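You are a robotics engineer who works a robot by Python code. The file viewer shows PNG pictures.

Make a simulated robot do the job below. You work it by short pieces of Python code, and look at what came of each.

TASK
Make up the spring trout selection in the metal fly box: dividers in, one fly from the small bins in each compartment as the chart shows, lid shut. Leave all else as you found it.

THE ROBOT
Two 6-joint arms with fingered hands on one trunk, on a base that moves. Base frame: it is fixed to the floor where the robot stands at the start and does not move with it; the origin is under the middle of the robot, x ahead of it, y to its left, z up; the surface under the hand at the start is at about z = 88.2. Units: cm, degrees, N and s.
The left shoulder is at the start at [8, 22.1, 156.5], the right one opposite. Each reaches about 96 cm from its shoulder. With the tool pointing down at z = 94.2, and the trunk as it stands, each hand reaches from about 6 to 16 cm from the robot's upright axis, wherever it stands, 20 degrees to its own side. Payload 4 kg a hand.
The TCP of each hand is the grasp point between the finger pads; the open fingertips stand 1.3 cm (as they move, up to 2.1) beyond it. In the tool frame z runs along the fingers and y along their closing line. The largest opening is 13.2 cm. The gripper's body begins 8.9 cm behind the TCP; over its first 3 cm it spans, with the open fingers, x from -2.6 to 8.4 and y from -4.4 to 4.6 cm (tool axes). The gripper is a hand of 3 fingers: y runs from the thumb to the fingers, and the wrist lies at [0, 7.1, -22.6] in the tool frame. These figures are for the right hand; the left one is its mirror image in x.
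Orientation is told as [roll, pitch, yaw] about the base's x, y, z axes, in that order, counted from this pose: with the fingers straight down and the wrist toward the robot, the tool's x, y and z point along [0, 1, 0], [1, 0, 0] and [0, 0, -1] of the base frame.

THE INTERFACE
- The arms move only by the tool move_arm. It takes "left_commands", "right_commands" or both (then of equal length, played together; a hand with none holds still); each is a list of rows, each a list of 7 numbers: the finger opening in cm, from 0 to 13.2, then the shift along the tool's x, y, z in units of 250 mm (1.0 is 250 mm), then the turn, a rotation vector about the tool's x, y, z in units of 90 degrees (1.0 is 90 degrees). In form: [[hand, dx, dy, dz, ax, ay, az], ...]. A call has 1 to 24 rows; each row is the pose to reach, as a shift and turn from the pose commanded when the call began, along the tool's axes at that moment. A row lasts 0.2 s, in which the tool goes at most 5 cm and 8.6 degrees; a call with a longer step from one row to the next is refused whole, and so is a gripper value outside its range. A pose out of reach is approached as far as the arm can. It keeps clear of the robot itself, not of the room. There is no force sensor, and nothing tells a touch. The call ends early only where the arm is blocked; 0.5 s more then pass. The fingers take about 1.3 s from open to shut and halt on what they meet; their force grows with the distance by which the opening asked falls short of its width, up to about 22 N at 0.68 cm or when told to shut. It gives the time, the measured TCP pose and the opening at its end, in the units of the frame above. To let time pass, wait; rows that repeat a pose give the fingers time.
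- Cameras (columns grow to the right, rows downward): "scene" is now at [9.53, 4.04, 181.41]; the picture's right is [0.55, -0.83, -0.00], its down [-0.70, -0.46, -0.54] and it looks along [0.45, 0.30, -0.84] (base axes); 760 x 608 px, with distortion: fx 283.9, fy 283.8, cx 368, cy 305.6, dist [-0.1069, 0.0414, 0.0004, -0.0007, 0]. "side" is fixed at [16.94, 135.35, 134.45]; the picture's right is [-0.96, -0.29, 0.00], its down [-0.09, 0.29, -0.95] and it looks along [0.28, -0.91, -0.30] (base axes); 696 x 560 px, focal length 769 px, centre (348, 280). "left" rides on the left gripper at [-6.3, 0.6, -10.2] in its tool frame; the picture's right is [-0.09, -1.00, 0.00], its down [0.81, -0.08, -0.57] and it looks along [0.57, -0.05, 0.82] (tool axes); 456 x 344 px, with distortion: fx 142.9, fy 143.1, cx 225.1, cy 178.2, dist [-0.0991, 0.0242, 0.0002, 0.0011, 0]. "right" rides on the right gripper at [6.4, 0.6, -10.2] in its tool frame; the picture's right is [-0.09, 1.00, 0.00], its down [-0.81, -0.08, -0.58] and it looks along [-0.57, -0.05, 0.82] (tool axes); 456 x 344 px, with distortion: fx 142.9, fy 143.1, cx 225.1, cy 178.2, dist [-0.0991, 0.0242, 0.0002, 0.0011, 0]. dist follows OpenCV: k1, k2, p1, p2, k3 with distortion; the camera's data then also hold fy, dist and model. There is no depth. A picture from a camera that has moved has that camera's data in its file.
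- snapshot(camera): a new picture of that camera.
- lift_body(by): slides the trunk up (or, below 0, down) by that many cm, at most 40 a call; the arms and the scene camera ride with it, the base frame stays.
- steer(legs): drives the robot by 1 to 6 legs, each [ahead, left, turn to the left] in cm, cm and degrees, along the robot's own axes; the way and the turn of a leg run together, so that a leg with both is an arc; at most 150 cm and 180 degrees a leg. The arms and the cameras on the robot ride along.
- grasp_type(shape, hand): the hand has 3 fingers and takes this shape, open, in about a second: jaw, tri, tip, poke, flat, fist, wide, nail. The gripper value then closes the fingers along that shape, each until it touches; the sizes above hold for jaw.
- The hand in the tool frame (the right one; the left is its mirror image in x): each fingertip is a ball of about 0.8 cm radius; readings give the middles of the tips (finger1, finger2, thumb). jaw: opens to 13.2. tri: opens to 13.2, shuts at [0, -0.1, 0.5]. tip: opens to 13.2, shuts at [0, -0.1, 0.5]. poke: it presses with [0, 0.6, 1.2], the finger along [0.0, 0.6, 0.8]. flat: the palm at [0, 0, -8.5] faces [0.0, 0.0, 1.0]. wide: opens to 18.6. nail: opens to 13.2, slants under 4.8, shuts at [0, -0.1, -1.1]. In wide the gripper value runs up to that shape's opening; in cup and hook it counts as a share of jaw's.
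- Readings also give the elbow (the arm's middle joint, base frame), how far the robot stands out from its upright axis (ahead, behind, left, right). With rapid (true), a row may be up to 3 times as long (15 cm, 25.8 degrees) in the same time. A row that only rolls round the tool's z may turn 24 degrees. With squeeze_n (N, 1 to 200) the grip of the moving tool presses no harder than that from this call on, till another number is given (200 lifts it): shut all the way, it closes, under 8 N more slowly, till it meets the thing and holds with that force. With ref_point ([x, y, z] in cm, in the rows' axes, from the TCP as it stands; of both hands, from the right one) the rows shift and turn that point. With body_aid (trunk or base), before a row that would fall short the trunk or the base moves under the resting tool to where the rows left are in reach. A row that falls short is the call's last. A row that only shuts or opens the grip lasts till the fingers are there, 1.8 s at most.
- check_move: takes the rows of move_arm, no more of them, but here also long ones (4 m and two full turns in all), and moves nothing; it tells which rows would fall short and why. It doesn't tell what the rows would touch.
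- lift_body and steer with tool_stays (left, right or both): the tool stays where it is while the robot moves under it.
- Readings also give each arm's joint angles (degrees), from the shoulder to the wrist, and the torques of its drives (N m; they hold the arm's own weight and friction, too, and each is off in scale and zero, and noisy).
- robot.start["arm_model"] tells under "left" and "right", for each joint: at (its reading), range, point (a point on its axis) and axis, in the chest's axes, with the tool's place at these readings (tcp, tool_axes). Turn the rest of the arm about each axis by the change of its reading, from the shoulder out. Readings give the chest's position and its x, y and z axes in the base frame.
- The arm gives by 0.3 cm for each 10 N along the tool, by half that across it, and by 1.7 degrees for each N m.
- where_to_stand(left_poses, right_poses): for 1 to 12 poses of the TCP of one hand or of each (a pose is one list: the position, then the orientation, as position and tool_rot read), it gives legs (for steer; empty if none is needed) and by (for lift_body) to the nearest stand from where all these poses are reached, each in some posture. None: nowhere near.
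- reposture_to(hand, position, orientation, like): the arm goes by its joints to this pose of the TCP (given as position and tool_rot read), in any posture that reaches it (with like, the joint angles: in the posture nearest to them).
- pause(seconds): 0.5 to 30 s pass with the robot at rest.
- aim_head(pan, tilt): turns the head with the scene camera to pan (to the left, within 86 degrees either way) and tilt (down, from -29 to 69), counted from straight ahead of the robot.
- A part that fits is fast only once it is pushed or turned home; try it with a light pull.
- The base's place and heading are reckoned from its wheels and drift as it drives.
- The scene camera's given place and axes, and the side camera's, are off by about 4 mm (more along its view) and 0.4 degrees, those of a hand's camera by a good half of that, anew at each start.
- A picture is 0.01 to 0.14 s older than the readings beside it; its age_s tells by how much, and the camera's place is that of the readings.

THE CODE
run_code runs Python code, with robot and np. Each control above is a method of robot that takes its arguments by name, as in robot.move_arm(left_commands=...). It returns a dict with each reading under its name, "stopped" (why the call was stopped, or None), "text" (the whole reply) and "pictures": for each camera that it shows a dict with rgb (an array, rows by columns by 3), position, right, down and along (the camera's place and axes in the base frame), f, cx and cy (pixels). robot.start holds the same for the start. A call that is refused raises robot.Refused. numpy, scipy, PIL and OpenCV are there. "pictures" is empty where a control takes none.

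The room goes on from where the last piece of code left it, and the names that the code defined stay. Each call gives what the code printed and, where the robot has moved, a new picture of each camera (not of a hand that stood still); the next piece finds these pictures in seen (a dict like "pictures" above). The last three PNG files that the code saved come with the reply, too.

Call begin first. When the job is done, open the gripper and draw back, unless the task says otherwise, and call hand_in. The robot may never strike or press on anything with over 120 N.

Request:
begin()

```text
The code runs in /workdir/runs/start0.
clock: 0.0
left_position: [72.85, 22.17, 103.44]
left_tool_rot: [0.0, -28.5, 0.0]
left_grip_width: 13.18
left_shape: jaw
left_fingertips: [[-1.13, 7.4, 0.5], [1.27, 7.42, 0.43], [0.0, -7.57, 0.42]]
left_joint angles: [0.0, 36.7, 0.0, 56.6, 0.0, -104.5, 0.0]
left_joint torques: [-0.7, 21.05, 0.17, 6.6, 0.1, -0.08, 0.07]
left_elbow: [33.42, 22.18, 128.75]
right_position: [56.66, 3.64, 98.59]
right_tool_rot: [0.1, 0.1, 0.0]
right_grip_width: 13.17
right_shape: jaw
right_fingertips: [[1.19, 7.42, 0.49], [-1.14, 7.39, 0.54], [-0.02, -7.48, 0.36]]
right_joint angles: [-24.8, 42.1, 0.0, 37.6, 17.3, -115.8, 27.2]
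right_joint torques: [1.09, 30.42, -1.1, 4.53, 0.3, -0.52, -0.08]
right_elbow: [33.23, -10.38, 131.05]
trunk travel left (down, up): [-81.8, 2.2]
robot x, y, heading: [-0.15, 0.51, -0.1]
stands out: [80.7, 29.0, 29.4, 31.5]
chest position: [0.61, 0.11, 156.59]
chest axes: [[1.0, 0.0, -0.0035], [0.0, 1.0, -0.0007], [0.0035, 0.0007, 1.0]]
head pan, tilt: [33.5, 57.0]
at 0 s; pictures: scene, right, left, side
```

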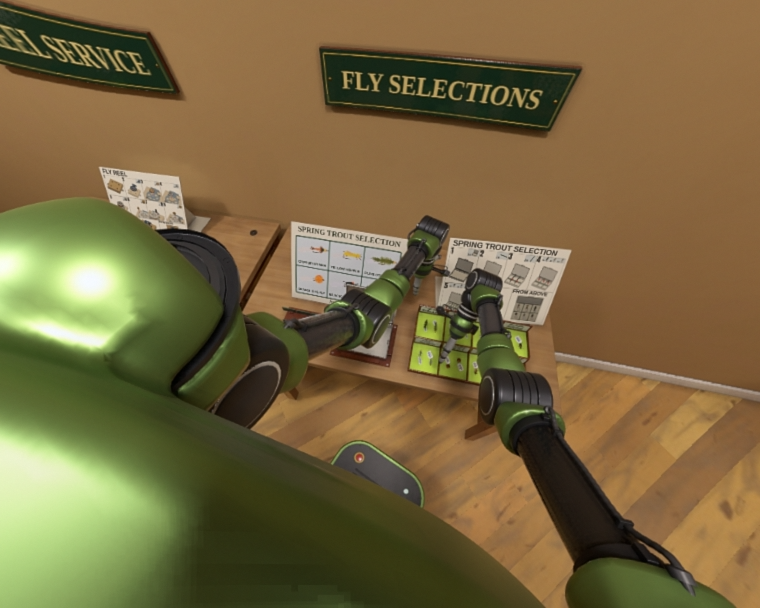

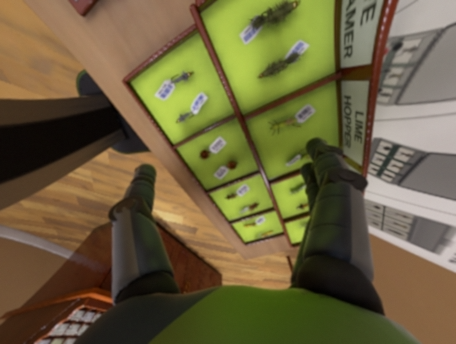

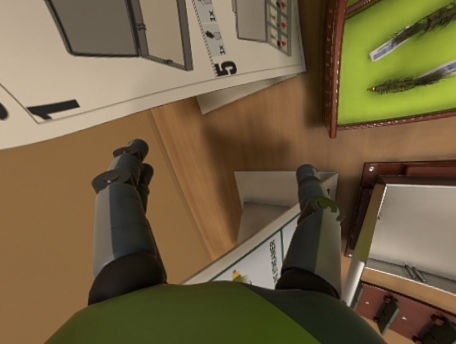

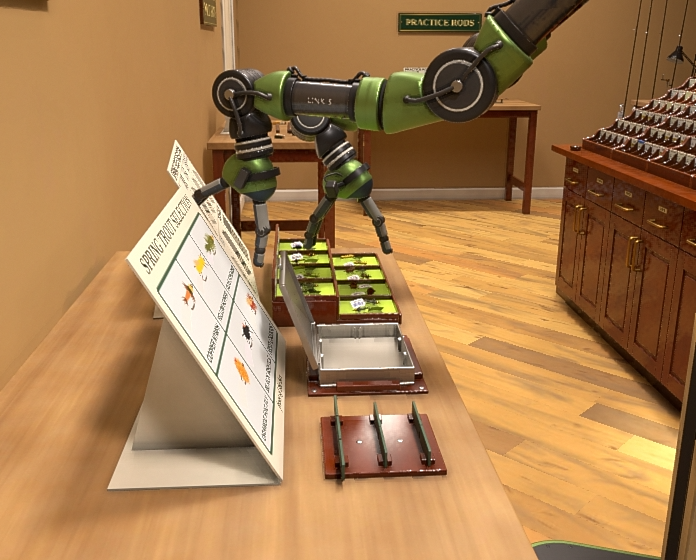

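```python
import cv2, json
from PIL import Image
st=robot.start
print(st.keys())
for k,v in st['pictures'].items():
    print(k,{a:(b if a!='rgb' else b.shape) for a,b in v.items()})
print(st['arm_model'])
def crop(img,box,s,name):
    x0,y0,x1,y1=box
    c=img[y0:y1,x0:x1]
    c=cv2.resize(c,None,fx=s,fy=s,interpolation=cv2.INTER_CUBIC)
    Image.fromarray(c).save(name)
crop(st['pictures']['scene']['rgb'],(270,200,590,420),4,'a.png')
crop(st['pictures']['side']['rgb'],(100,130,480,500),3,'b.png')
```

```text
dict_keys(['stopped', 'text', 'clock', 'left_position', 'left_tool_rot', 'left_grip_width', 'left_shape', 'left_fingertips', 'left_joint angles', 'left_joint torques', 'left_elbow', 'right_position', 'right_tool_rot', 'right_grip_width', 'right_shape', 'right_fingertips', 'right_joint angles', 'right_joint torques', 'right_elbow', 'trunk travel left (down, up)', 'robot x, y, heading', 'stands out', 'chest position', 'chest axes', 'head pan, tilt', 'pictures', 'arm_model'])
scene {'position': array([  9.53,   4.04, 181.41]), 'right': array([ 0.5526, -0.8334, -0.0013]), 'down': array([-0.7008, -0.4638, -0.5419]), 'along': array([ 0.451 ,  0.3004, -0.8404]), 'f': 283.9, 'cx': 368.0, 'cy': 305.6, 'fy': 283.8, 'dist': array([-0.1069,  0.0414,  0.0004, -0.0007,  0.    ]), 'model': 'radial', 'age_s': 0.032, 'rgb': (608, 760, 3)}
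right {'position': array([ 57.38,   9.83, 108.89]), 'right': array([ 0.9958, -0.0921, -0.0027]), 'down': array([-0.0738, -0.8144,  0.5756]), 'along': array([-0.0551, -0.573 , -0.8177]), 'f': 142.9, 'cx': 225.1, 'cy': 178.2, 'fy': 143.1, 'dist': array([-0.0991,  0.0242,  0.0002,  0.0011,  0.    ]), 'model': 'radial', 'age_s': 0.021, 'rgb': (344, 456, 3)}
left {'position': array([ 68.5 ,  15.76, 112.62]), 'right': array([-0.874 , -0.0937, -0.4767]), 'down': array([-0.3424,  0.8149,  0.4676]), 'along': array([ 0.3445,  0.572 , -0.7444]), 'f': 142.9, 'cx': 225.1, 'cy': 178.2, 'fy': 143.1, 'dist': array([-0.0991,  0.0242,  0.0002,  0.0011,  0.    ]), 'model': 'radial', 'age_s': 0.032, 'rgb': (344, 456, 3)}
side {'position': array([ 16.94, 135.35, 134.45]), 'right': array([-0.9569, -0.2903,  0.    ]), 'down': array([-0.0865,  0.2852, -0.9546]), 'along': array([ 0.2771, -0.9135, -0.298 ]), 'f': 769.3, 'cx': 348.0, 'cy': 280.0, 'age_s': 0.028, 'rgb': (560, 696, 3)}
{'left': {'at': [0.0, 36.69, 0.0, 56.6, 0.0, -104.5, 0.01], 'range': [[-107.0, 107.0], [-66.0, 124.0], [0.0, 0.0], [2.0, 147.0], [-164.0, 164.0], [-115.0, 115.0], [-172.0, 172.0]], 'point': [[7.41, 21.96, 10.42], [7.45, 21.97, 0.06], [14.2, 21.97, -8.94], [32.99, 21.99, -27.65], [44.15, 21.99, -30.78], [67.36, 21.99, -29.36], [66.02, 22.0, -36.23]], 'axis': [[-0.0035, -0.0007, 1.0], [0.0, -1.0, -0.0007], [0.0, 0.0, 0.0], [0.0, -1.0, -0.0007], [-0.9981, 0.0, -0.0609], [0.0, -1.0, -0.0007], [0.191, -0.0007, 0.9816]], 'slides': [False, False, False, False, False, False, False], 'tcp': [72.11, 22.01, -52.52], 'tool_axes': [[-0.0002, 1.0, 0.0008], [0.8747, -0.0002, 0.4846], [0.4846, 0.0008, -0.8747]]}, 'right': {'at': [-24.75, 42.08, 0.0, 37.63, 17.34, -115.83, 27.24], 'range': [[-107.0, 107.0], [-66.0, 124.0], [0.0, 0.0],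 [2.0, 147.0], [-164.0, 164.0], [-115.0, 115.0], [-172.0, 172.0]], 'point': [[7.41, -22.21, 10.39], [7.45, -22.2, 0.02], [14.32, -19.04, -8.3], [32.91, -10.48, -25.17], [42.1, -6.25, -30.82], [62.89, 3.34, -34.89], [58.42, 3.34, -40.28]], 'axis': [[0.0035, 0.0007, -1.0], [0.4187, -0.9081, 0.0008], [0.0, 0.0, 0.0], [0.4187, -0.9081, 0.0008], [0.8941, 0.4121, -0.1751], [0.3524, -0.8889, -0.2927], [-0.6383, 0.0004, -0.7698]], 'slides': [False, False, False, False, False, False, False], 'tcp': [55.95, 3.35, -57.49], 'tool_axes': [[0.0, 1.0, 0.0006], [1.0, 0.0, 0.0058], [0.0058, 0.0006, -1.0]]}}
at 0 s; pictures: a.png, b.png
```

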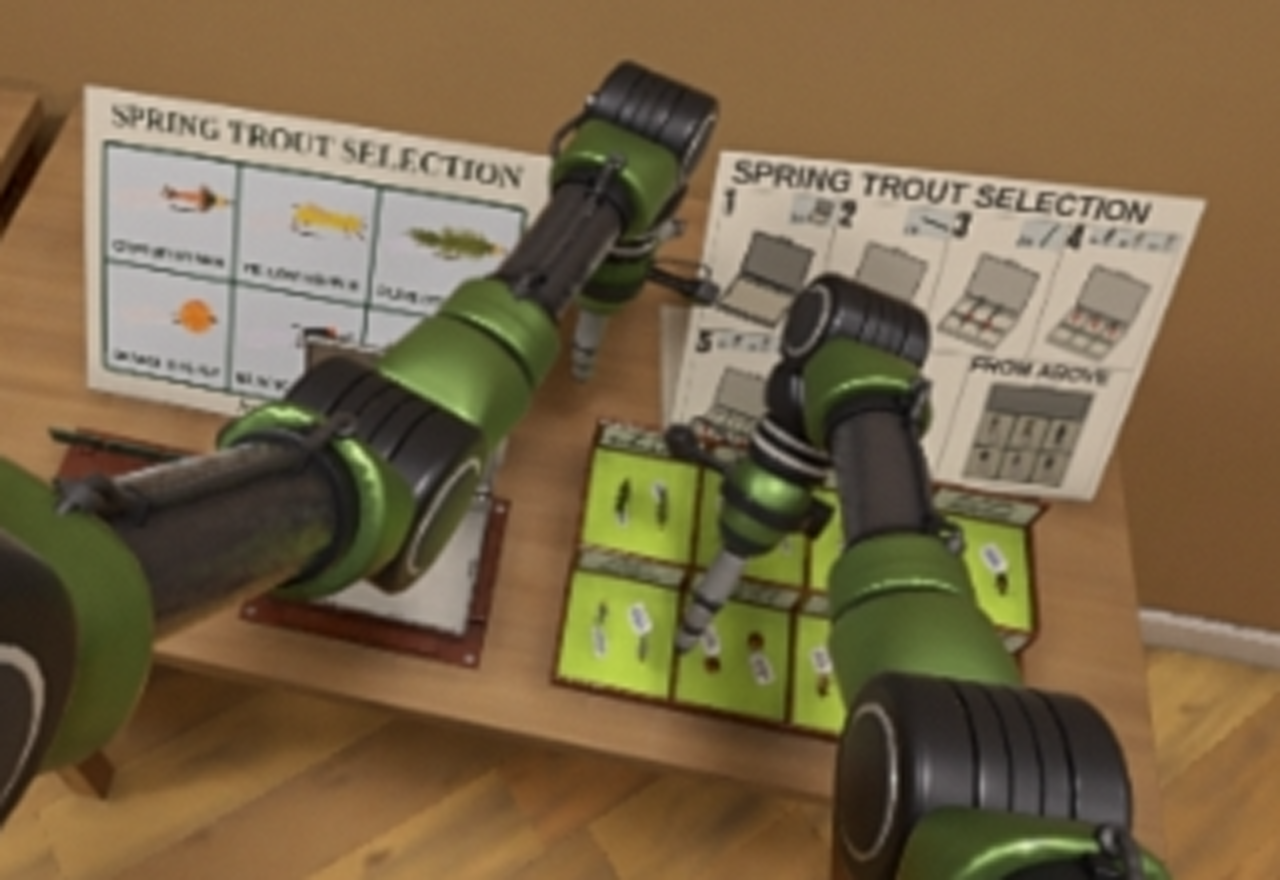

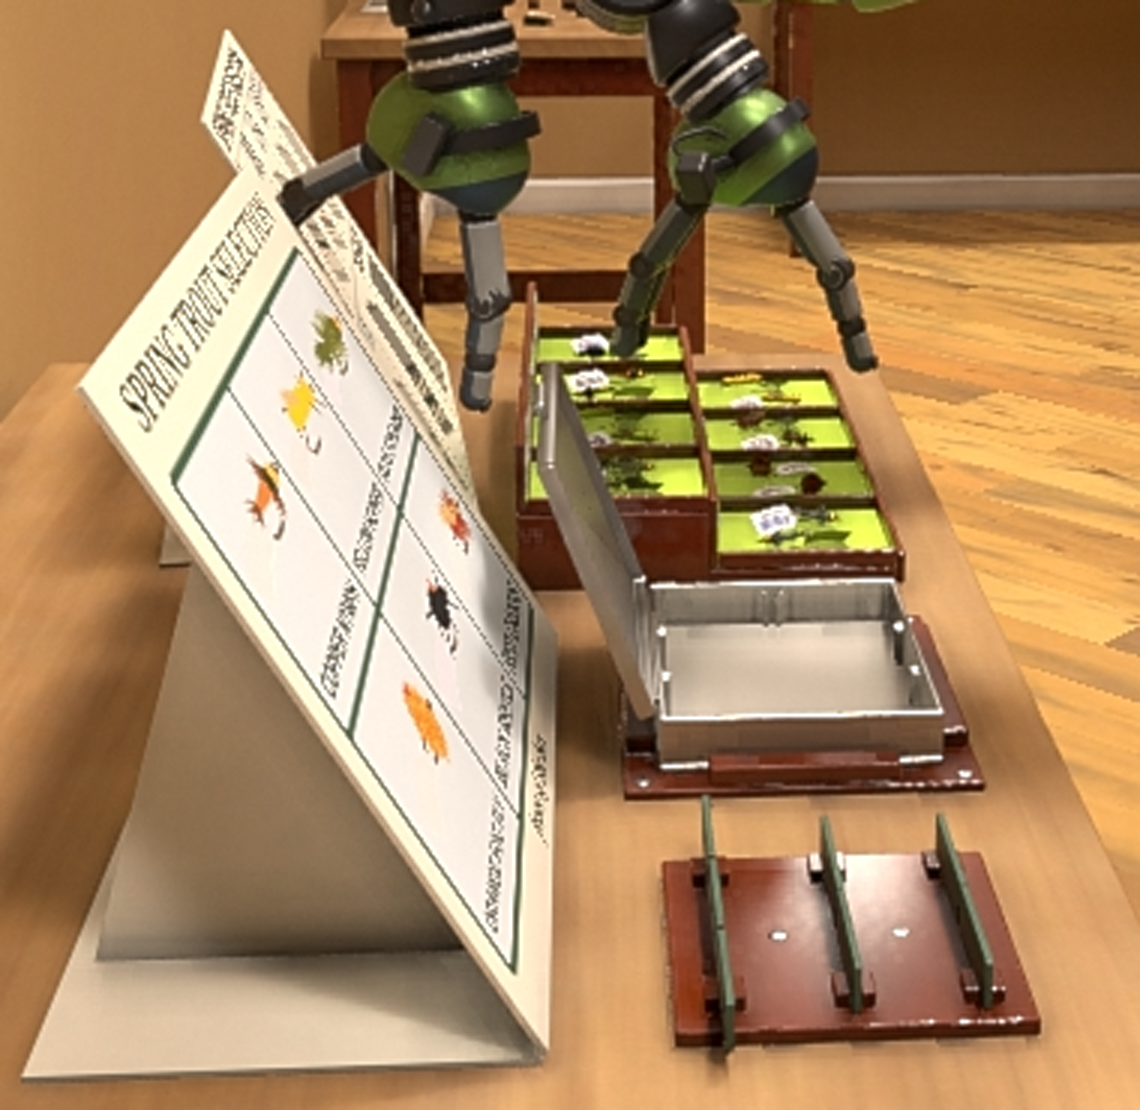

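```python
from scipy.spatial.transform import Rotation as Rot
np.set_printoptions(precision=2,suppress=True,linewidth=150)
R0=np.array([[0,1,0],[1,0,0],[0,0,-1.]]).T
def rpy2R(r): return Rot.from_euler('xyz',r,degrees=True).as_matrix()@R0
def R2rpy(R): return Rot.from_matrix(R@R0.T).as_euler('xyz',degrees=True)
def camR(c):
    M=np.array([c['right'],c['down'],c['along']]).T
    u,s,vt=np.linalg.svd(M); return u@vt
def camK(c): return np.array([[c['f'],0,c['cx']],[0,c.get('fy',c['f']),c['cy']],[0,0,1.]])
def camD(c): return np.array(c.get('dist',np.zeros(5)),float)
def proj(c,P):
    P=np.atleast_2d(np.array(P,float))
    Q=(P-c['position'])@camR(c)
    uv,_=cv2.projectPoints(Q,np.zeros(3),np.zeros(3),camK(c),camD(c))
    return uv.reshape(-1,2)
def ray(c,uv):
    p=cv2.undistortPointsIter(np.array(uv,float).reshape(-1,1,2),camK(c),camD(c),None,None,(cv2.TERM_CRITERIA_COUNT|cv2.TERM_CRITERIA_EPS,100,1e-9)).reshape(2)
    d=camR(c)@np.array([p[0],p[1],1.]); return d/np.linalg.norm(d)
def onz(c,uv,z):
    d=ray(c,uv); o=np.array(c['position']); return o+d*(z-o[2])/d[2]
def tri(*obs):
    A=np.zeros((3,3)); b=np.zeros(3)
    for c,uv in obs:
        d=ray(c,uv); M=np.eye(3)-np.outer(d,d); A+=M; b+=M@c['position']
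    P=np.linalg.solve(A,b)
    return P,[float(np.round(np.linalg.norm(proj(c,P)[0]-uv),1)) for c,uv in obs]
S0=st['pictures']
sc,sd=S0['scene'],S0['side']
def a(u,v): return (270+(u+.5)/4-.5,200+(v+.5)/4-.5)
def b(u,v): return (100+(u+.5)/3-.5,130+(v+.5)/3-.5)
print('chart TL',tri((sc,a(86,86)),(sd,b(78,385))))
print('chart BL',tri((sc,a(90,386)),(sd,b(545,1058))))
print('card TL',tri((sc,a(722,152)),(sd,b(203,120))))
print('card TR',tri((sc,a(1205,199)),(sd,b(227,31))))
print('plate front-left',tri((sc,a(243,617)),(sd,b(984,780))))
print('plate front-right',tri((sc,a(477,665)),(sd,b(922,617))))
print('bin front-left',tri((sc,a(553,682)),(sd,b(903,552))))
for nm,p in dict(r1=(675,1045),r2=(1040,1035),tab1=(1140,940),tab2=(850,355)).items(): print(nm,onz(sd,b(*p),88.2))
```

```text
chart TL (array([ 60.17,  70.7 , 113.81]), [1.1, 4.0])
chart BL (array([46.28, 65.61, 87.52]), [1.1, 4.0])
card TL (array([ 84.06,  20.02, 113.67]), [0.8, 1.6])
card TR (array([103.35, -17.43, 113.61]), [1.1, 1.7])
plate front-left (array([35.19, 37.45, 87.46]), [0.8, 2.1])
plate front-right (array([42.72, 17.72, 87.46]), [1.2, 2.5])
bin front-left (array([44.94, 11.36, 88.71]), [0.1, 0.1])
r1 [41.09 64.64 88.2 ]
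r2 [28.33 60.05 88.2 ]
tab1 [25.72 51.89 88.2 ]
tab2 [ 59.41 -32.7   88.2 ]
at 0 s; pictures: none, as the robot has not moved
```

```python
last=dict(st)
GR={'left':13.2,'right':13.2}
def upd(r):
    global last
    last.update({k:v for k,v in r.items() if k!='pictures'})
    if r.get('stopped'): print('STOPPED:',r['stopped'])
    return r
def pose(h): return np.array(last[h+'_position'],float),rpy2R(last[h+'_tool_rot'])
def mkrows(h,p1,R1,g=None,step=4.0,astep=7.5,n=None,start=None):
    p0,Rr=pose(h) if start is None else start
    if R1 is None: R1=Rr
    d=Rr.T@(np.array(p1,float)-p0); rv=Rot.from_matrix(Rr.T@R1).as_rotvec(degrees=True)
    if n is None: n=int(max(1,np.ceil(np.linalg.norm(d)/step),np.ceil(np.linalg.norm(rv)/astep)))
    g=GR[h] if g is None else g
    return [[float(g)]+list(map(float,d*(i/n)/25))+list(map(float,rv*(i/n)/90)) for i in range(1,n+1)]
def state(h):
    print(h,np.array(last[h+'_position']),np.array(last[h+'_tool_rot']),'grip',last[h+'_grip_width'],'q',last[h+'_joint angles'],'t',last['clock'])
def go(h,p1,R1=None,g=None,step=4.0,astep=7.5,show=True,**kw):
    if R1 is None: R1=pose(h)[1]
    if g is not None: GR[h]=g
    while True:
        rows=mkrows(h,p1,R1,g,step,astep)
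        more=len(rows)>24
        r=upd(robot.move_arm(**{h+'_commands':rows[:24]},**kw))
        if r.get('stopped') or not more: break
    if show: state(h)
    return r
def chk(h,p1,R1=None):
    rows=mkrows(h,p1,R1,n=8)
    r=robot.check_move(**{h+'_commands':rows}); print(r['text']); return r
pl,Rl=pose('left'); pr,Rr_=pose('right')
r=go('left',pl-Rl[:,2]*16)
r=go('right',pr+[0,0,14])
print(r['text'])
```

```text
left [ 70.3   22.1  107.99] [ -0.1 -28.4   0.2] grip 13.18 q [0.1, 32.2, 0.0, 72.1, 0.0, -115.6, -0.1] t 1.2
right [56.85  3.5  98.59] [0.  0.1 0. ] grip 13.17 q [-24.8, 42.5, 0.0, 37.0, 17.3, -115.7, 27.2] t 2.0
clock: 2.0
left_position: [70.31, 22.27, 108.18]
left_tool_rot: [-0.1, -28.4, 0.2]
left_grip_width: 13.18
left_shape: jaw
left_fingertips: [[-1.13, 7.4, 0.5], [1.27, 7.42, 0.43], [0.0, -7.57, 0.42]]
left_joint angles: [0.1, 32.2, 0.0, 72.2, 0.0, -115.7, -0.1]
left_joint torques: [-0.85, 19.15, 0.26, 7.2, 0.11, -0.18, 0.05]
left_elbow: [31.09, 21.92, 126.72]
right_position: [56.85, 3.5, 98.59]
right_tool_rot: [0.0, 0.1, 0.0]
right_grip_width: 13.17
right_shape: jaw
right_fingertips: [[1.19, 7.42, 0.49], [-1.14, 7.39, 0.54], [-0.02, -7.48, 0.36]]
right_joint angles: [-24.8, 42.5, 0.0, 37.0, 17.3, -115.7, 27.2]
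right_joint torques: [0.82, 30.29, -0.96, 4.73, 0.31, -0.59, -0.06]
right_elbow: [33.63, -10.32, 131.27]
right hand out of reach, approached as far as the arm can: row 1 (row 1: joint 5 at its end (1 is at the shoulder); short by 3.2 cm and 0.0 degrees)
right joints allow a turn about the tool's z of: [140.0, -10.0]
trunk travel left (down, up): [-81.8, 2.2]
robot x, y, heading: [-0.15, 0.51, -0.1]
stands out: [78.2, 29.0, 29.4, 31.5]
chest position: [0.66, 0.07, 156.49]
chest axes: [[1.0, 0.0, -0.0036], [0.0, 1.0, -0.0008], [0.0036, 0.0008, 1.0]]
head pan, tilt: [33.5, 57.0]
at 2 s; pictures: scene, left, side
```

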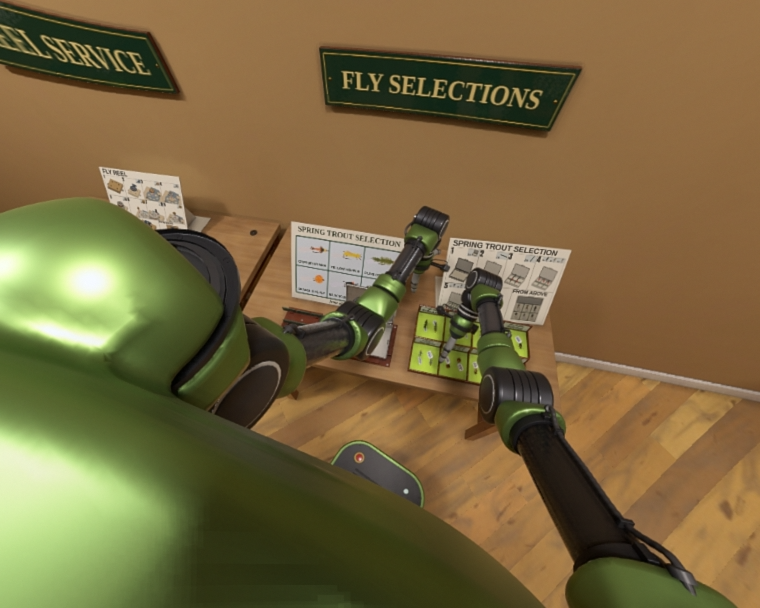

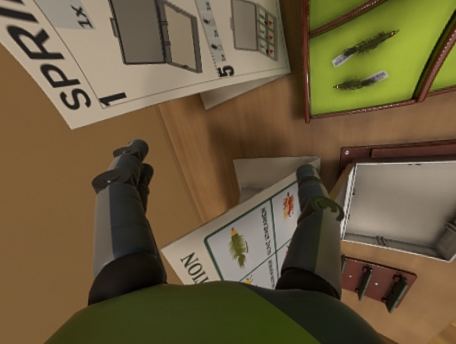

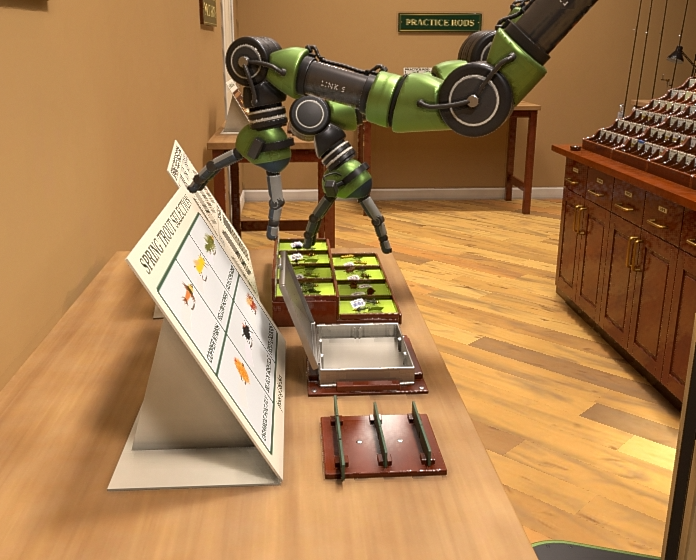

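```python
from scipy.optimize import least_squares
AM=st['arm_model']
def chest():
    return np.array(last['chest position'],float),np.array(last['chest axes'],float).T
def fk_c(h,q,pts=False):
    m=AM[h]; T=np.eye(4); P=[]
    for i in range(7):
        ax=np.array(m['axis'][i],float)
        pt=np.array(m['point'][i],float)
        P.append(T[:3,:3]@pt+T[:3,3])
        if np.linalg.norm(ax)<.5: continue
        Ri=Rot.from_rotvec(ax/np.linalg.norm(ax)*np.radians(q[i]-m['at'][i])).as_matrix()
        Ti=np.eye(4); Ti[:3,:3]=Ri; Ti[:3,3]=pt-Ri@pt; T=T@Ti
    p=T[:3,:3]@np.array(m['tcp'])+T[:3,3]; R=T[:3,:3]@np.array(m['tool_axes']).T
    return (p,R,np.array(P)) if pts else (p,R)
def fk(h,q,ch=None,pts=False):
    c,C=chest() if ch is None else ch
    p,R,P=fk_c(h,q,True)
    return (c+C@p,C@R,P@C.T+c) if pts else (c+C@p,C@R)
IDX=[0,1,3,4,5,6]
def ik(h,p,R,q0=None,ch=None):
    rg=np.array(AM[h]['range'])[IDX]
    q0=np.array(last[h+'_joint angles'] if q0 is None else q0,float)
    def f(x):
        q=np.zeros(7); q[IDX]=x; pp,RR=fk(h,q,ch)
        return np.r_[pp-p,Rot.from_matrix(RR@R.T).as_rotvec()*30]
    s=least_squares(f,np.clip(q0[IDX],rg[:,0]+.5,rg[:,1]-.5),bounds=(rg[:,0],rg[:,1]),max_nfev=60)
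    q=np.zeros(7); q[IDX]=s.x
    return q,np.linalg.norm(s.fun)
for h in ['left','right']:
    p,R=fk(h,last[h+'_joint angles']); print(h,p,R2rpy(R),pose(h)[0])
import time
t=time.time()
ch=(np.array([0.6,0,156.5]),np.eye(3))
for yaw in [0,45,90,135,180,-45,-90,-135]:
  for x in [40,55]:
    out=[]
    for z in [90,105]:
        q,e=ik('right',np.array([x,-15,z]),rpy2R([0,0,yaw]),q0=[0,30,0,60,0,-80,-yaw*.9],ch=ch)
        out.append((q.round(0).tolist(),round(e,1)))
    print(yaw,x,out)
print(time.time()-t)
```

```text
left [ 70.    22.13 108.44] [ -0.02 -28.69   0.02] [ 70.31  22.27 108.18]
right [56.49  3.46 98.89] [-0.06 -0.07  0.05] [56.85  3.5  98.59]
0 40 [([-11.0, 2.0, 0.0, 79.0, 8.0, -115.0, 13.0], np.float64(4.1)), ([-14.0, -13.0, 0.0, 110.0, 10.0, -115.0, 19.0], np.float64(14.2))]
0 55 [([-8.0, 32.0, 0.0, 40.0, 5.0, -112.0, 8.0], np.float64(0.0)), ([-8.0, 61.0, 0.0, 2.0, 5.0, -113.0, 7.0], np.float64(8.0))]
45 40 [([-17.0, 1.0, 0.0, 82.0, -19.0, -115.0, -32.0], np.float64(2.5)), ([-13.0, -11.0, 0.0, 111.0, -23.0, -115.0, -44.0], np.float64(12.0))]
45 55 [([-13.0, 29.0, 0.0, 45.0, -21.0, -108.0, -32.0], np.float64(0.0)), ([-11.0, 30.0, 0.0, 58.0, -25.0, -115.0, -43.0], np.float64(9.2))]
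90 40 [([-24.0, -4.0, 0.0, 90.0, -37.0, -102.0, -68.0], np.float64(0.0)), ([-22.0, -6.0, 0.0, 115.0, -41.0, -115.0, -85.0], np.float64(2.6))]
90 55 [([-17.0, 19.0, 0.0, 60.0, -38.0, -93.0, -70.0], np.float64(0.0)), ([-17.0, 18.0, 0.0, 88.0, -42.0, -113.0, -87.0], np.float64(0.0))]
135 40 [([-24.0, -12.0, 0.0, 98.0, -39.0, -73.0, -103.0], np.float64(0.0)), ([-24.0, -12.0, 0.0, 122.0, -37.0, -93.0, -119.0], np.float64(0.0))]
135 55 [([-16.0, 10.0, 0.0, 74.0, -38.0, -67.0, -109.0], np.float64(0.0)), ([-16.0, 10.0, 0.0, 99.0, -34.0, -87.0, -124.0], np.float64(0.0))]
180 40 [([-16.0, -18.0, 0.0, 102.0, -14.0, -46.0, -158.0], np.float64(0.0)), ([-16.0, -18.0, 0.0, 127.0, -11.0, -71.0, -164.0], np.float64(0.0))]
180 55 [([-10.0, 4.0, 0.0, 80.0, -9.0, -46.0, -166.0], np.float64(0.0)), ([-10.0, 5.0, 0.0, 105.0, -7.0, -70.0, -170.0], np.float64(0.0))]
-45 40 [([-3.0, -1.0, 0.0, 86.0, 31.0, -112.0, 53.0], np.float64(0.0)), ([-8.0, -8.0, 0.0, 113.0, 36.0, -115.0, 69.0], np.float64(7.2))]
-45 55 [([-2.0, 26.0, 0.0, 51.0, 29.0, -104.0, 47.0], np.float64(0.0)), ([-4.0, 21.0, 0.0, 77.0, 34.0, -115.0, 63.0], np.float64(5.8))]
-90 40 [([-0.0, -9.0, 0.0, 94.0, 40.0, -87.0, 87.0], np.float64(0.0)), ([-0.0, -8.0, 0.0, 119.0, 42.0, -106.0, 104.0], np.float64(0.0))]
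-90 55 [([-0.0, 15.0, 0.0, 66.0, 40.0, -83.0, 85.0], np.float64(0.0)), ([-0.0, 14.0, 0.0, 92.0, 41.0, -103.0, 101.0], np.float64(0.0))]
-135 40 [([-5.0, -16.0, 0.0, 101.0, 30.0, -56.0, 129.0], np.float64(0.0)), ([-5.0, -16.0, 0.0, 126.0, 25.0, -79.0, 142.0], np.float64(0.0))]
-135 55 [([-3.0, 7.0, 0.0, 77.0, 31.0, -56.0, 127.0], np.float64(0.0)), ([-3.0, 7.0, 0.0, 102.0, 26.0, -79.0, 140.0], np.float64(0.0))]
2.6503307819366455
at 2 s; pictures: none, as the robot has not moved
```

```python
def pathchk(h,wps,q0=None,start=None,n=6,ch=None):
    p0,Ra=pose(h) if start is None else start
    q=np.array(last[h+'_joint angles'] if q0 is None else q0,float)
    for p1,Rb in wps:
        p1=np.array(p1,float); rv=Rot.from_matrix(Ra.T@Rb).as_rotvec(); worst=0; Q=[]
        for i in range(1,n+1):
            q,e=ik(h,p0+(p1-p0)*i/n,Ra@Rot.from_rotvec(rv*i/n).as_matrix(),q,ch); worst=max(worst,e); Q.append(q)
        Q=np.array(Q)
        print(p1,R2rpy(Rb).round(0),'err',round(worst,2),'q',q.round(0),'j5 range',Q[:,5].min().round(0),Q[:,5].max().round(0))
        p0,Ra=p1,Rb
    return q
pathchk('left',[([66,22,116],rpy2R([0,-48,0])),([52,30,118],rpy2R([0,-55,0])),([45,42,118],rpy2R([0,-20,-70]))])
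pathchk('right',[([57,3,108],rpy2R([0,-35,0])),([50,-15,114],rpy2R([0,-50,0])),([50,-25,114],rpy2R([0,-20,110]))])
```

```text
[ 66.  22. 116.] [  0. -48.   0.] err 0.35 q [  -0.   17.    0.  104.   -0. -113.    0.] j5 range -115.0 -113.0
[ 52.  30. 118.] [  0. -55.   0.] err 0.0 q [  15.   -4.    0.  132.    4. -113.  -13.] j5 range -114.0 -113.0
[ 45.  42. 118.] [  0. -20. -70.] err 5.61 q [  31.   12.    0.  116.  -22. -115. -114.] j5 range -115.0 -115.0
[ 57.   3. 108.] [  0. -35.   0.] err 1.92 q [ -31.   18.    0.   92.    3. -115.   32.] j5 range -115.0 -115.0
[ 50. -15. 114.] [  0. -50.   0.] err 0.47 q [ -14.   -7.    0.  129.   -3. -113.   13.] j5 range -115.0 -113.0
[ 50. -25. 114.] [  0. -20. 110.] err 2.39 q [   5.   13.    0.  112.  -20. -115. -125.] j5 range -115.0 -115.0
at 2 s; pictures: none, as the robot has not moved
```

```python
go('left',[66,22,116],rpy2R([0,-52,0]))
go('left',[54,34,119],rpy2R([0,-58,0]))
go('right',[57,3,108],rpy2R([0,-42,0]))
go('right',[52,-20,116],rpy2R([0,-56,0]))
pathchk('left',[([42,58,119],rpy2R([0,-55,30]))])
pathchk('right',[([50,-45,116],rpy2R([0,-55,-10]))])
```

```text
left [ 65.78  21.91 116.  ] [  0.3 -52.1  -0.2] grip 13.18 q [-0.6, 14.0, 0.0, 107.4, -0.4, -109.1, 0.4] t 4.2
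left [ 54.1   34.15 119.12] [  0.1 -58.2  -0.5] grip 13.18 q [21.6, -0.6, 0.0, 128.7, 7.2, -110.9, -18.5] t 5.8
right [56.77  3.59 98.68] [ 0.2 -0.2  0.1] grip 13.17 q [-24.7, 42.3, 0.0, 37.2, 17.3, -115.5, 27.1] t 6.4
right [56.93  3.44 98.73] [-0.4 -0.5  0.1] grip 13.17 q [-24.8, 42.4, 0.0, 37.2, 16.9, -115.5, 27.2] t 7.3
[ 42.  58. 119.] [  0. -55.  30.] err 0.0 q [  53.    4.    0.  124.    6. -114.  -20.] j5 range -114.0 -111.0
[ 50. -45. 116.] [ -0. -55. -10.] err 5.77 q [  36.    0.    0.  123.    7. -110.  -23.] j5 range -115.0 -110.0
at 7 s; pictures: scene, left, side
```

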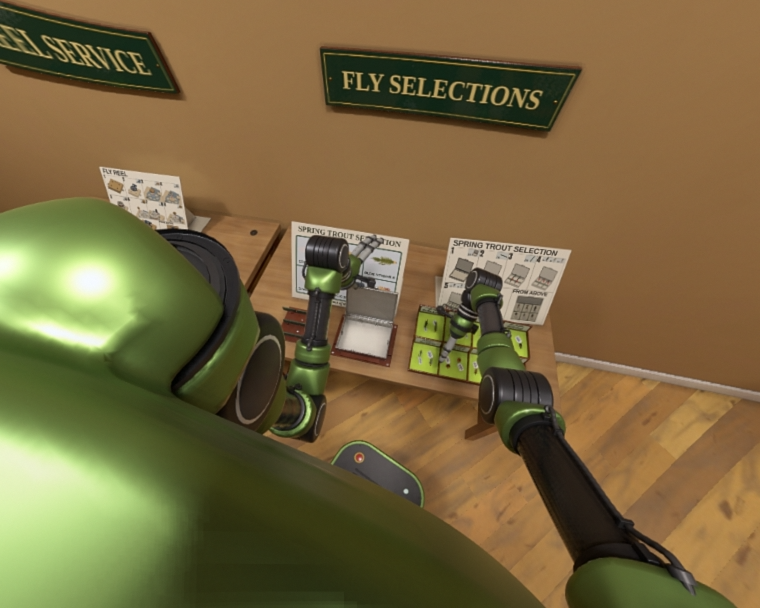

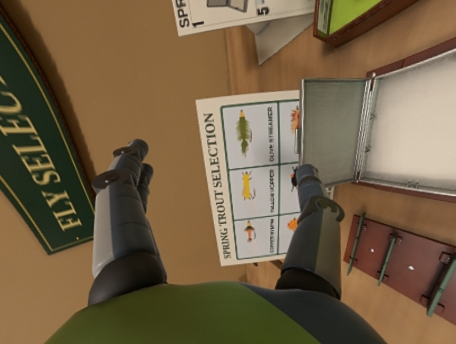

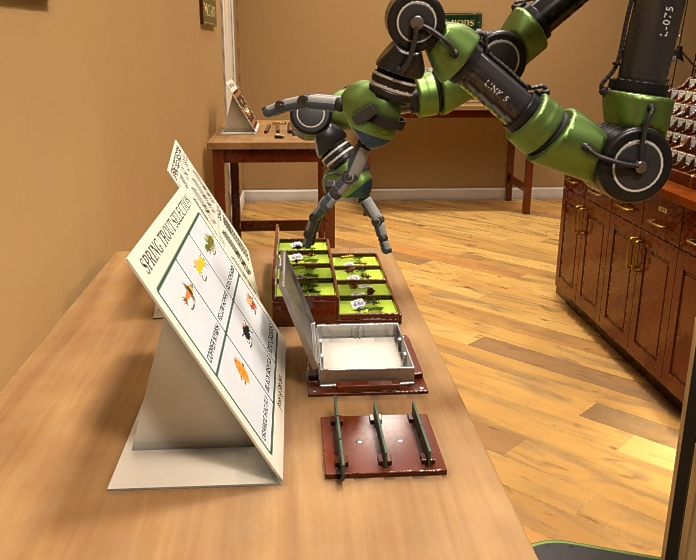

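```python
def upd(r):
    last.update({k:v for k,v in r.items() if k!='pictures'})
    if r.get('stopped'): print('STOPPED:',r['stopped'])
    for l in r['text'].split('\n'):
        if any(w in l for w in ['out of reach','short','block','bump','touch']): print('!!',l)
    return r
def bad(r): return bool(r.get('stopped')) or 'out of reach' in r['text']
def go(h,p1,R1=None,g=None,step=4.0,astep=7.5,show=True,**kw):
    if R1 is None: R1=pose(h)[1]
    if g is not None: GR[h]=g
    while True:
        rows=mkrows(h,p1,R1,g,step,astep)
        more=len(rows)>24
        r=upd(robot.move_arm(**{h+'_commands':rows[:24]},**kw))
        if bad(r) or not more: break
    if show: state(h)
    if bad(r): raise RuntimeError('move fell short')
    return r
def qpath(h,q1):
    q0=np.array(last[h+'_joint angles'],float); q1=np.array(q1,float)
    n=2
    while True:
        F=[fk(h,q0+(q1-q0)*i/n) for i in range(n+1)]
        ok=all(np.linalg.norm(F[i+1][0]-F[i][0])<4.2 and Rot.from_matrix(F[i][1].T@F[i+1][1]).magnitude()<np.radians(7.6) for i in range(n))
        if ok: return F
        n+=1
def goq(h,q1,dry=False):
    while True:
        F=qpath(h,q1)
        if dry:
            for p,R in F[::max(1,len(F)//7)]+[F[-1]]: print(p,R2rpy(R).round(0))
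            return
        p0,Ra=F[0]
        rows=[[GR[h]]+list(Ra.T@(p-p0)/25)+list(Rot.from_matrix(Ra.T@R).as_rotvec(degrees=True)/90) for p,R in F[1:]]
        k=min(len(rows),20)
        r=upd(robot.move_arm(**{h+'_commands':[[float(x) for x in w] for w in rows[:k]]}))
        if bad(r): state(h); raise RuntimeError('short')
        if k==len(rows): break
    state(h); return r
q1,e=ik('right',np.array([58,2,106.]),rpy2R([0,-45,0])); print(q1,e)
goq('right',q1,dry=True)
```

```text
[ -31.58   12.9     0.     93.52   -2.64 -102.19   30.93] 1.5466077084187285e-14
[56.47  3.41 98.98] [-0. -1.  0.]
[57.5   3.54 98.57] [-1. -8.  1.]
[58.26  3.57 98.79] [ -1. -15.   1.]
[58.72  3.45 99.66] [ -1. -23.   1.]
[ 58.84   3.17 101.16] [ -1. -30.   1.]
[ 58.61   2.7  103.28] [ -1. -38.   1.]
[ 58.   2. 106.] [ -0. -45.   0.]
[ 58.   2. 106.] [ -0. -45.   0.]
at 7 s; pictures: none, as the robot has not moved
```

```python
q1,e=ik('right',np.array([57,2,107.]),rpy2R([0,-41,0])); print(q1,e)
goq('right',q1)
q1,e=ik('right',np.array([54,-5,118.]),rpy2R([0,-60,0])); print(q1,e)
goq('right',q1)
q1=np.array(last['right_joint angles']); q1[0]=28; q1[4]=0;q1[6]=0
goq('right',q1,dry=True)
q2=np.array(last['left_joint angles']); q2[0]=70; q2[4]=0;q2[6]=0
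goq('left',q2,dry=True)
```

```text
[ -31.26   14.05    0.     94.86   -0.51 -108.09   31.1 ] 2.918397155989712e-14
right [ 57.1    1.83 107.01] [  0.4 -41.1  -0.4] grip 13.17 q [-31.1, 13.5, 0.0, 95.8, -0.4, -108.2, 31.2] t 9.7
[ -29.37    1.08    0.    123.41  -10.05 -106.73   24.97] 8.627873434659737e-13
right [ 54.67  -4.77 117.97] [  0.1 -59.5   0. ] grip 13.17 q [-29.2, 1.5, 0.0, 123.3, -9.8, -107.2, 24.7] t 11.0
[ 54.25  -5.04 118.15] [  0. -60.   0.]
[ 55.56  -8.62 118.06] [ -0. -59.  -2.]
[ 56.57 -12.3  117.97] [ -0. -59.  -5.]
[ 57.29 -16.06 117.9 ] [ -0. -59.  -7.]
[ 57.71 -19.86 117.83] [ -0. -59. -10.]
[ 57.82 -23.69 117.77] [ -0. -58. -12.]
[ 57.63 -27.51 117.71] [ -0. -58. -15.]
[ 57.13 -31.32 117.67] [ -0. -58. -18.]
[ 56.34 -35.07 117.63] [ -0. -58. -20.]
[ 55.24 -38.75 117.61] [ -0. -58. -23.]
[ 53.86 -42.33 117.59] [  0. -58. -25.]
[ 52.19 -45.79 117.58] [  0. -58. -28.]
[ 52.19 -45.79 117.58] [  0. -58. -28.]
[ 53.72  33.94 119.29] [  0. -58.  -1.]
[ 52.67  37.62 119.24] [  0. -58.   5.]
[ 51.33  41.2  119.2 ] [  0. -58.  11.]
[ 49.69  44.67 119.16] [  0. -58.  17.]
[ 47.77  47.99 119.13] [ -0. -58.  23.]
[ 45.58  51.15 119.09] [ -0. -58.  29.]
[ 43.14  54.13 119.06] [ -0. -58.  35.]
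[ 40.46  56.89 119.04] [ -0. -57.  41.]
[ 37.55  59.43 119.01] [ -0. -57.  47.]
[ 34.45  61.73 118.99] [ -0. -57.  53.]
[ 31.17  63.76 118.98] [ -0. -57.  58.]
[ 27.73  65.51 118.97] [ -0. -57.  64.]
[ 24.16  66.98 118.96] [ -0. -57.  70.]
[ 24.16  66.98 118.96] [ -0. -57.  70.]
at 11 s; pictures: scene, right, side
```

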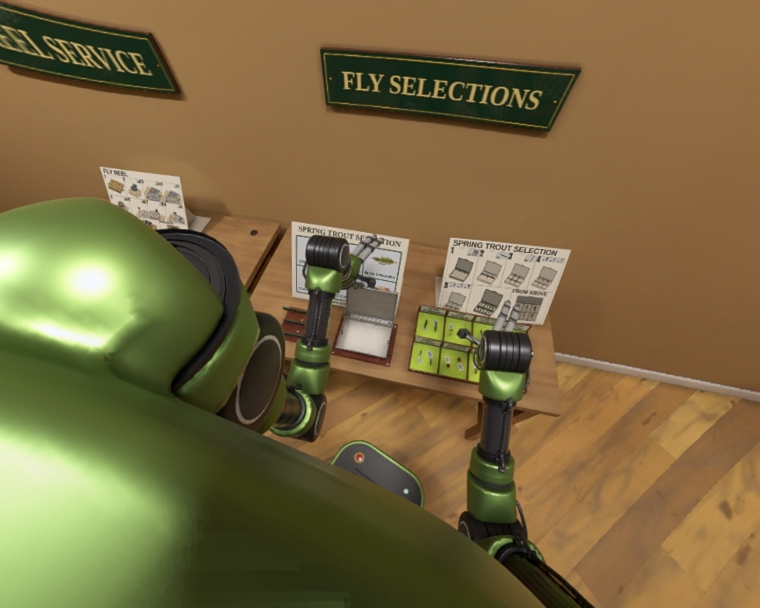

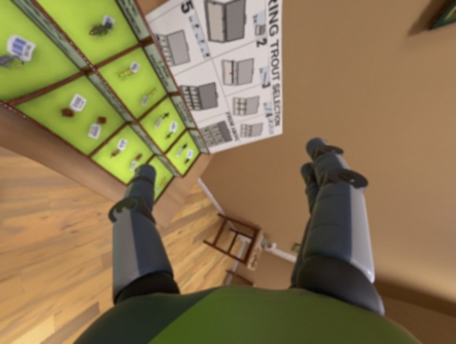

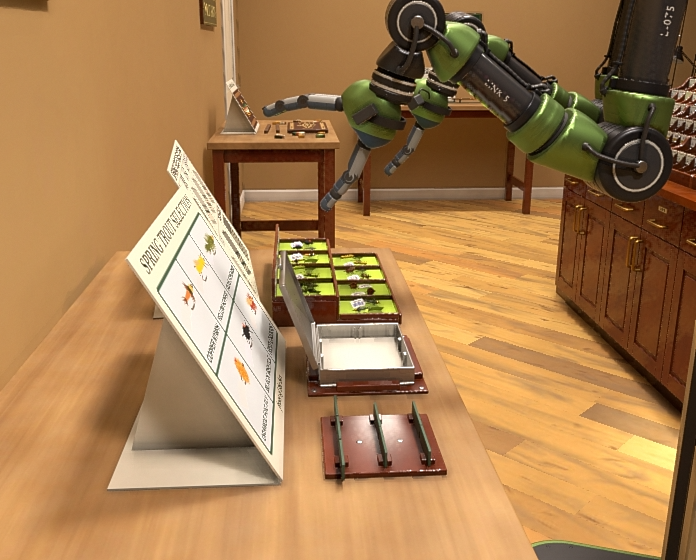

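```python
q1[0]=40; goq('right',q1)
q2[0]=55; goq('left',q2)
r=upd(robot.steer(legs=[[0,0,21.5]])); print(r['text'])
r=upd(robot.aim_head(pan=0,tilt=50))
```

```text
right [ 46.68 -54.43 117.4 ] [  0.4 -57.7 -40.2] grip 13.17 q [40.3, 1.5, 0.0, 123.3, 0.4, -107.0, -0.2] t 14.5
left [ 35.49  61.18 118.86] [ -0.3 -57.1  55.5] grip 13.18 q [55.2, -0.7, 0.0, 128.8, 0.2, -110.9, 0.2] t 17.0
clock: 18.8
left_position: [10.25, 70.03, 118.94]
left_tool_rot: [-0.3, -57.1, 77.4]
left_grip_width: 13.18
left_shape: jaw
left_fingertips: [[-1.13, 7.4, 0.5], [1.27, 7.42, 0.43], [0.0, -7.57, 0.42]]
left_joint angles: [55.1, -0.6, 0.0, 128.7, 0.2, -111.0, 0.3]
left_joint torques: [-0.8, 8.82, 0.19, 6.13, 0.0, 0.41, 0.13]
left_elbow: [-0.14, 26.9, 119.02]
right_position: [63.53, -33.37, 117.29]
right_tool_rot: [0.5, -57.7, -18.7]
right_grip_width: 13.17
right_shape: jaw
right_fingertips: [[1.19, 7.42, 0.49], [-1.14, 7.39, 0.54], [-0.02, -7.48, 0.36]]
right_joint angles: [40.2, 1.5, 0.0, 123.2, 0.3, -106.9, 0.0]
right_joint torques: [1.44, 13.72, -0.95, 5.14, 0.14, 0.62, -0.11]
right_elbow: [19.8, -19.17, 119.29]
trunk travel left (down, up): [-81.8, 2.2]
robot x, y, heading: [0.18, -0.16, 21.8]
stands out: [52.1, 29.0, 66.9, 59.5]
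chest position: [0.21, 0.06, 156.5]
chest axes: [[0.9291, 0.3699, -0.0014], [-0.3699, 0.9291, 0.0003], [0.0014, 0.0002, 1.0]]
head pan, tilt: [33.5, 57.0]
at 20 s; pictures: scene, right, left, side
```

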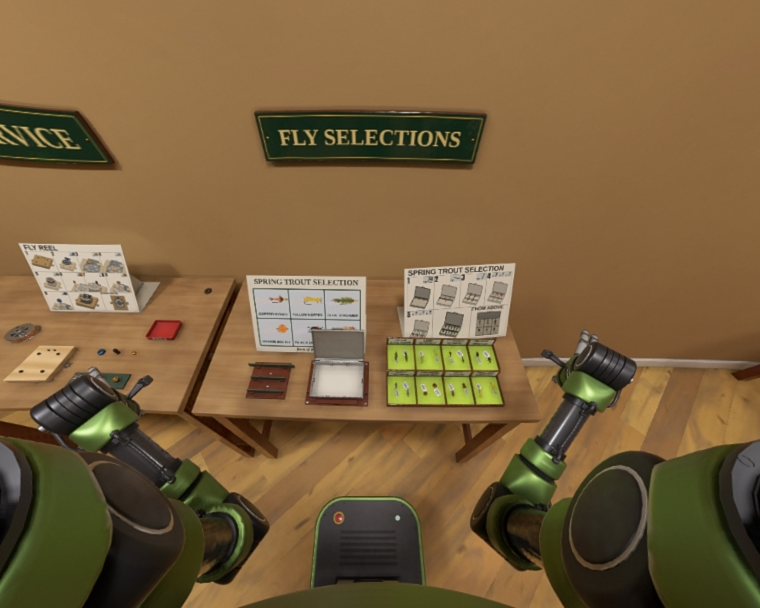

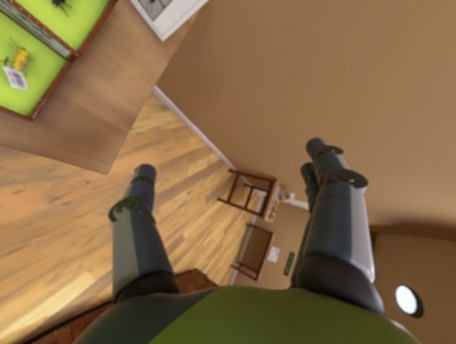

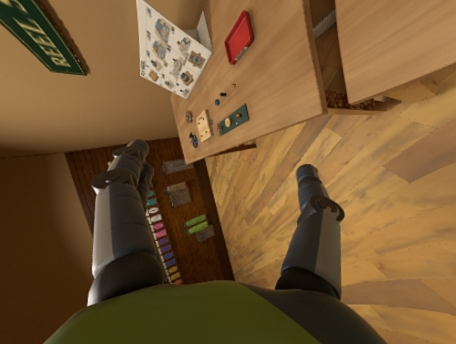

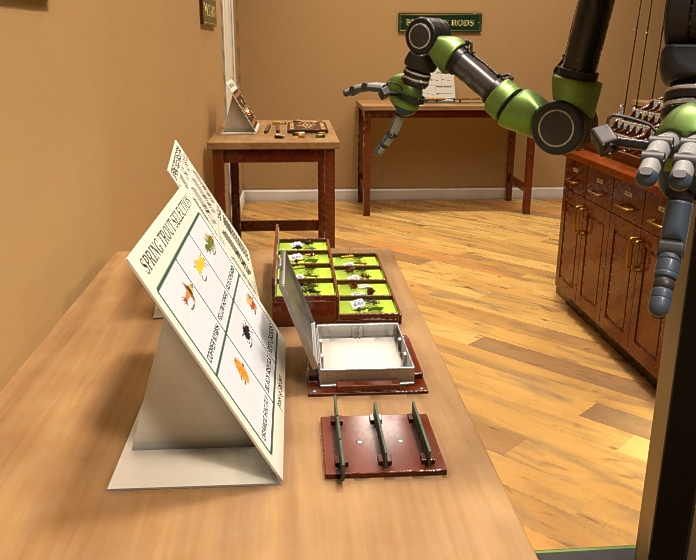

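```python
V1=dict(seen)
im=seen['scene']['rgb']
crop(im,(235,265,385,415),7,'a.png'); crop(im,(378,255,528,415),7,'b.png')
print({k:v for k,v in seen['scene'].items() if k!='rgb'})
```

```text
{'position': array([ 10.25,   4.09, 182.35]), 'right': array([ 0.37, -0.93,  0.  ]), 'down': array([-0.71, -0.28, -0.64]), 'along': array([ 0.6 ,  0.24, -0.77]), 'f': 283.9, 'cx': 368.0, 'cy': 305.6, 'fy': 283.8, 'dist': array([-0.11,  0.04,  0.  , -0.  ,  0.  ]), 'model': 'radial', 'age_s': 0.039}
at 20 s; pictures: a.png, b.png
```

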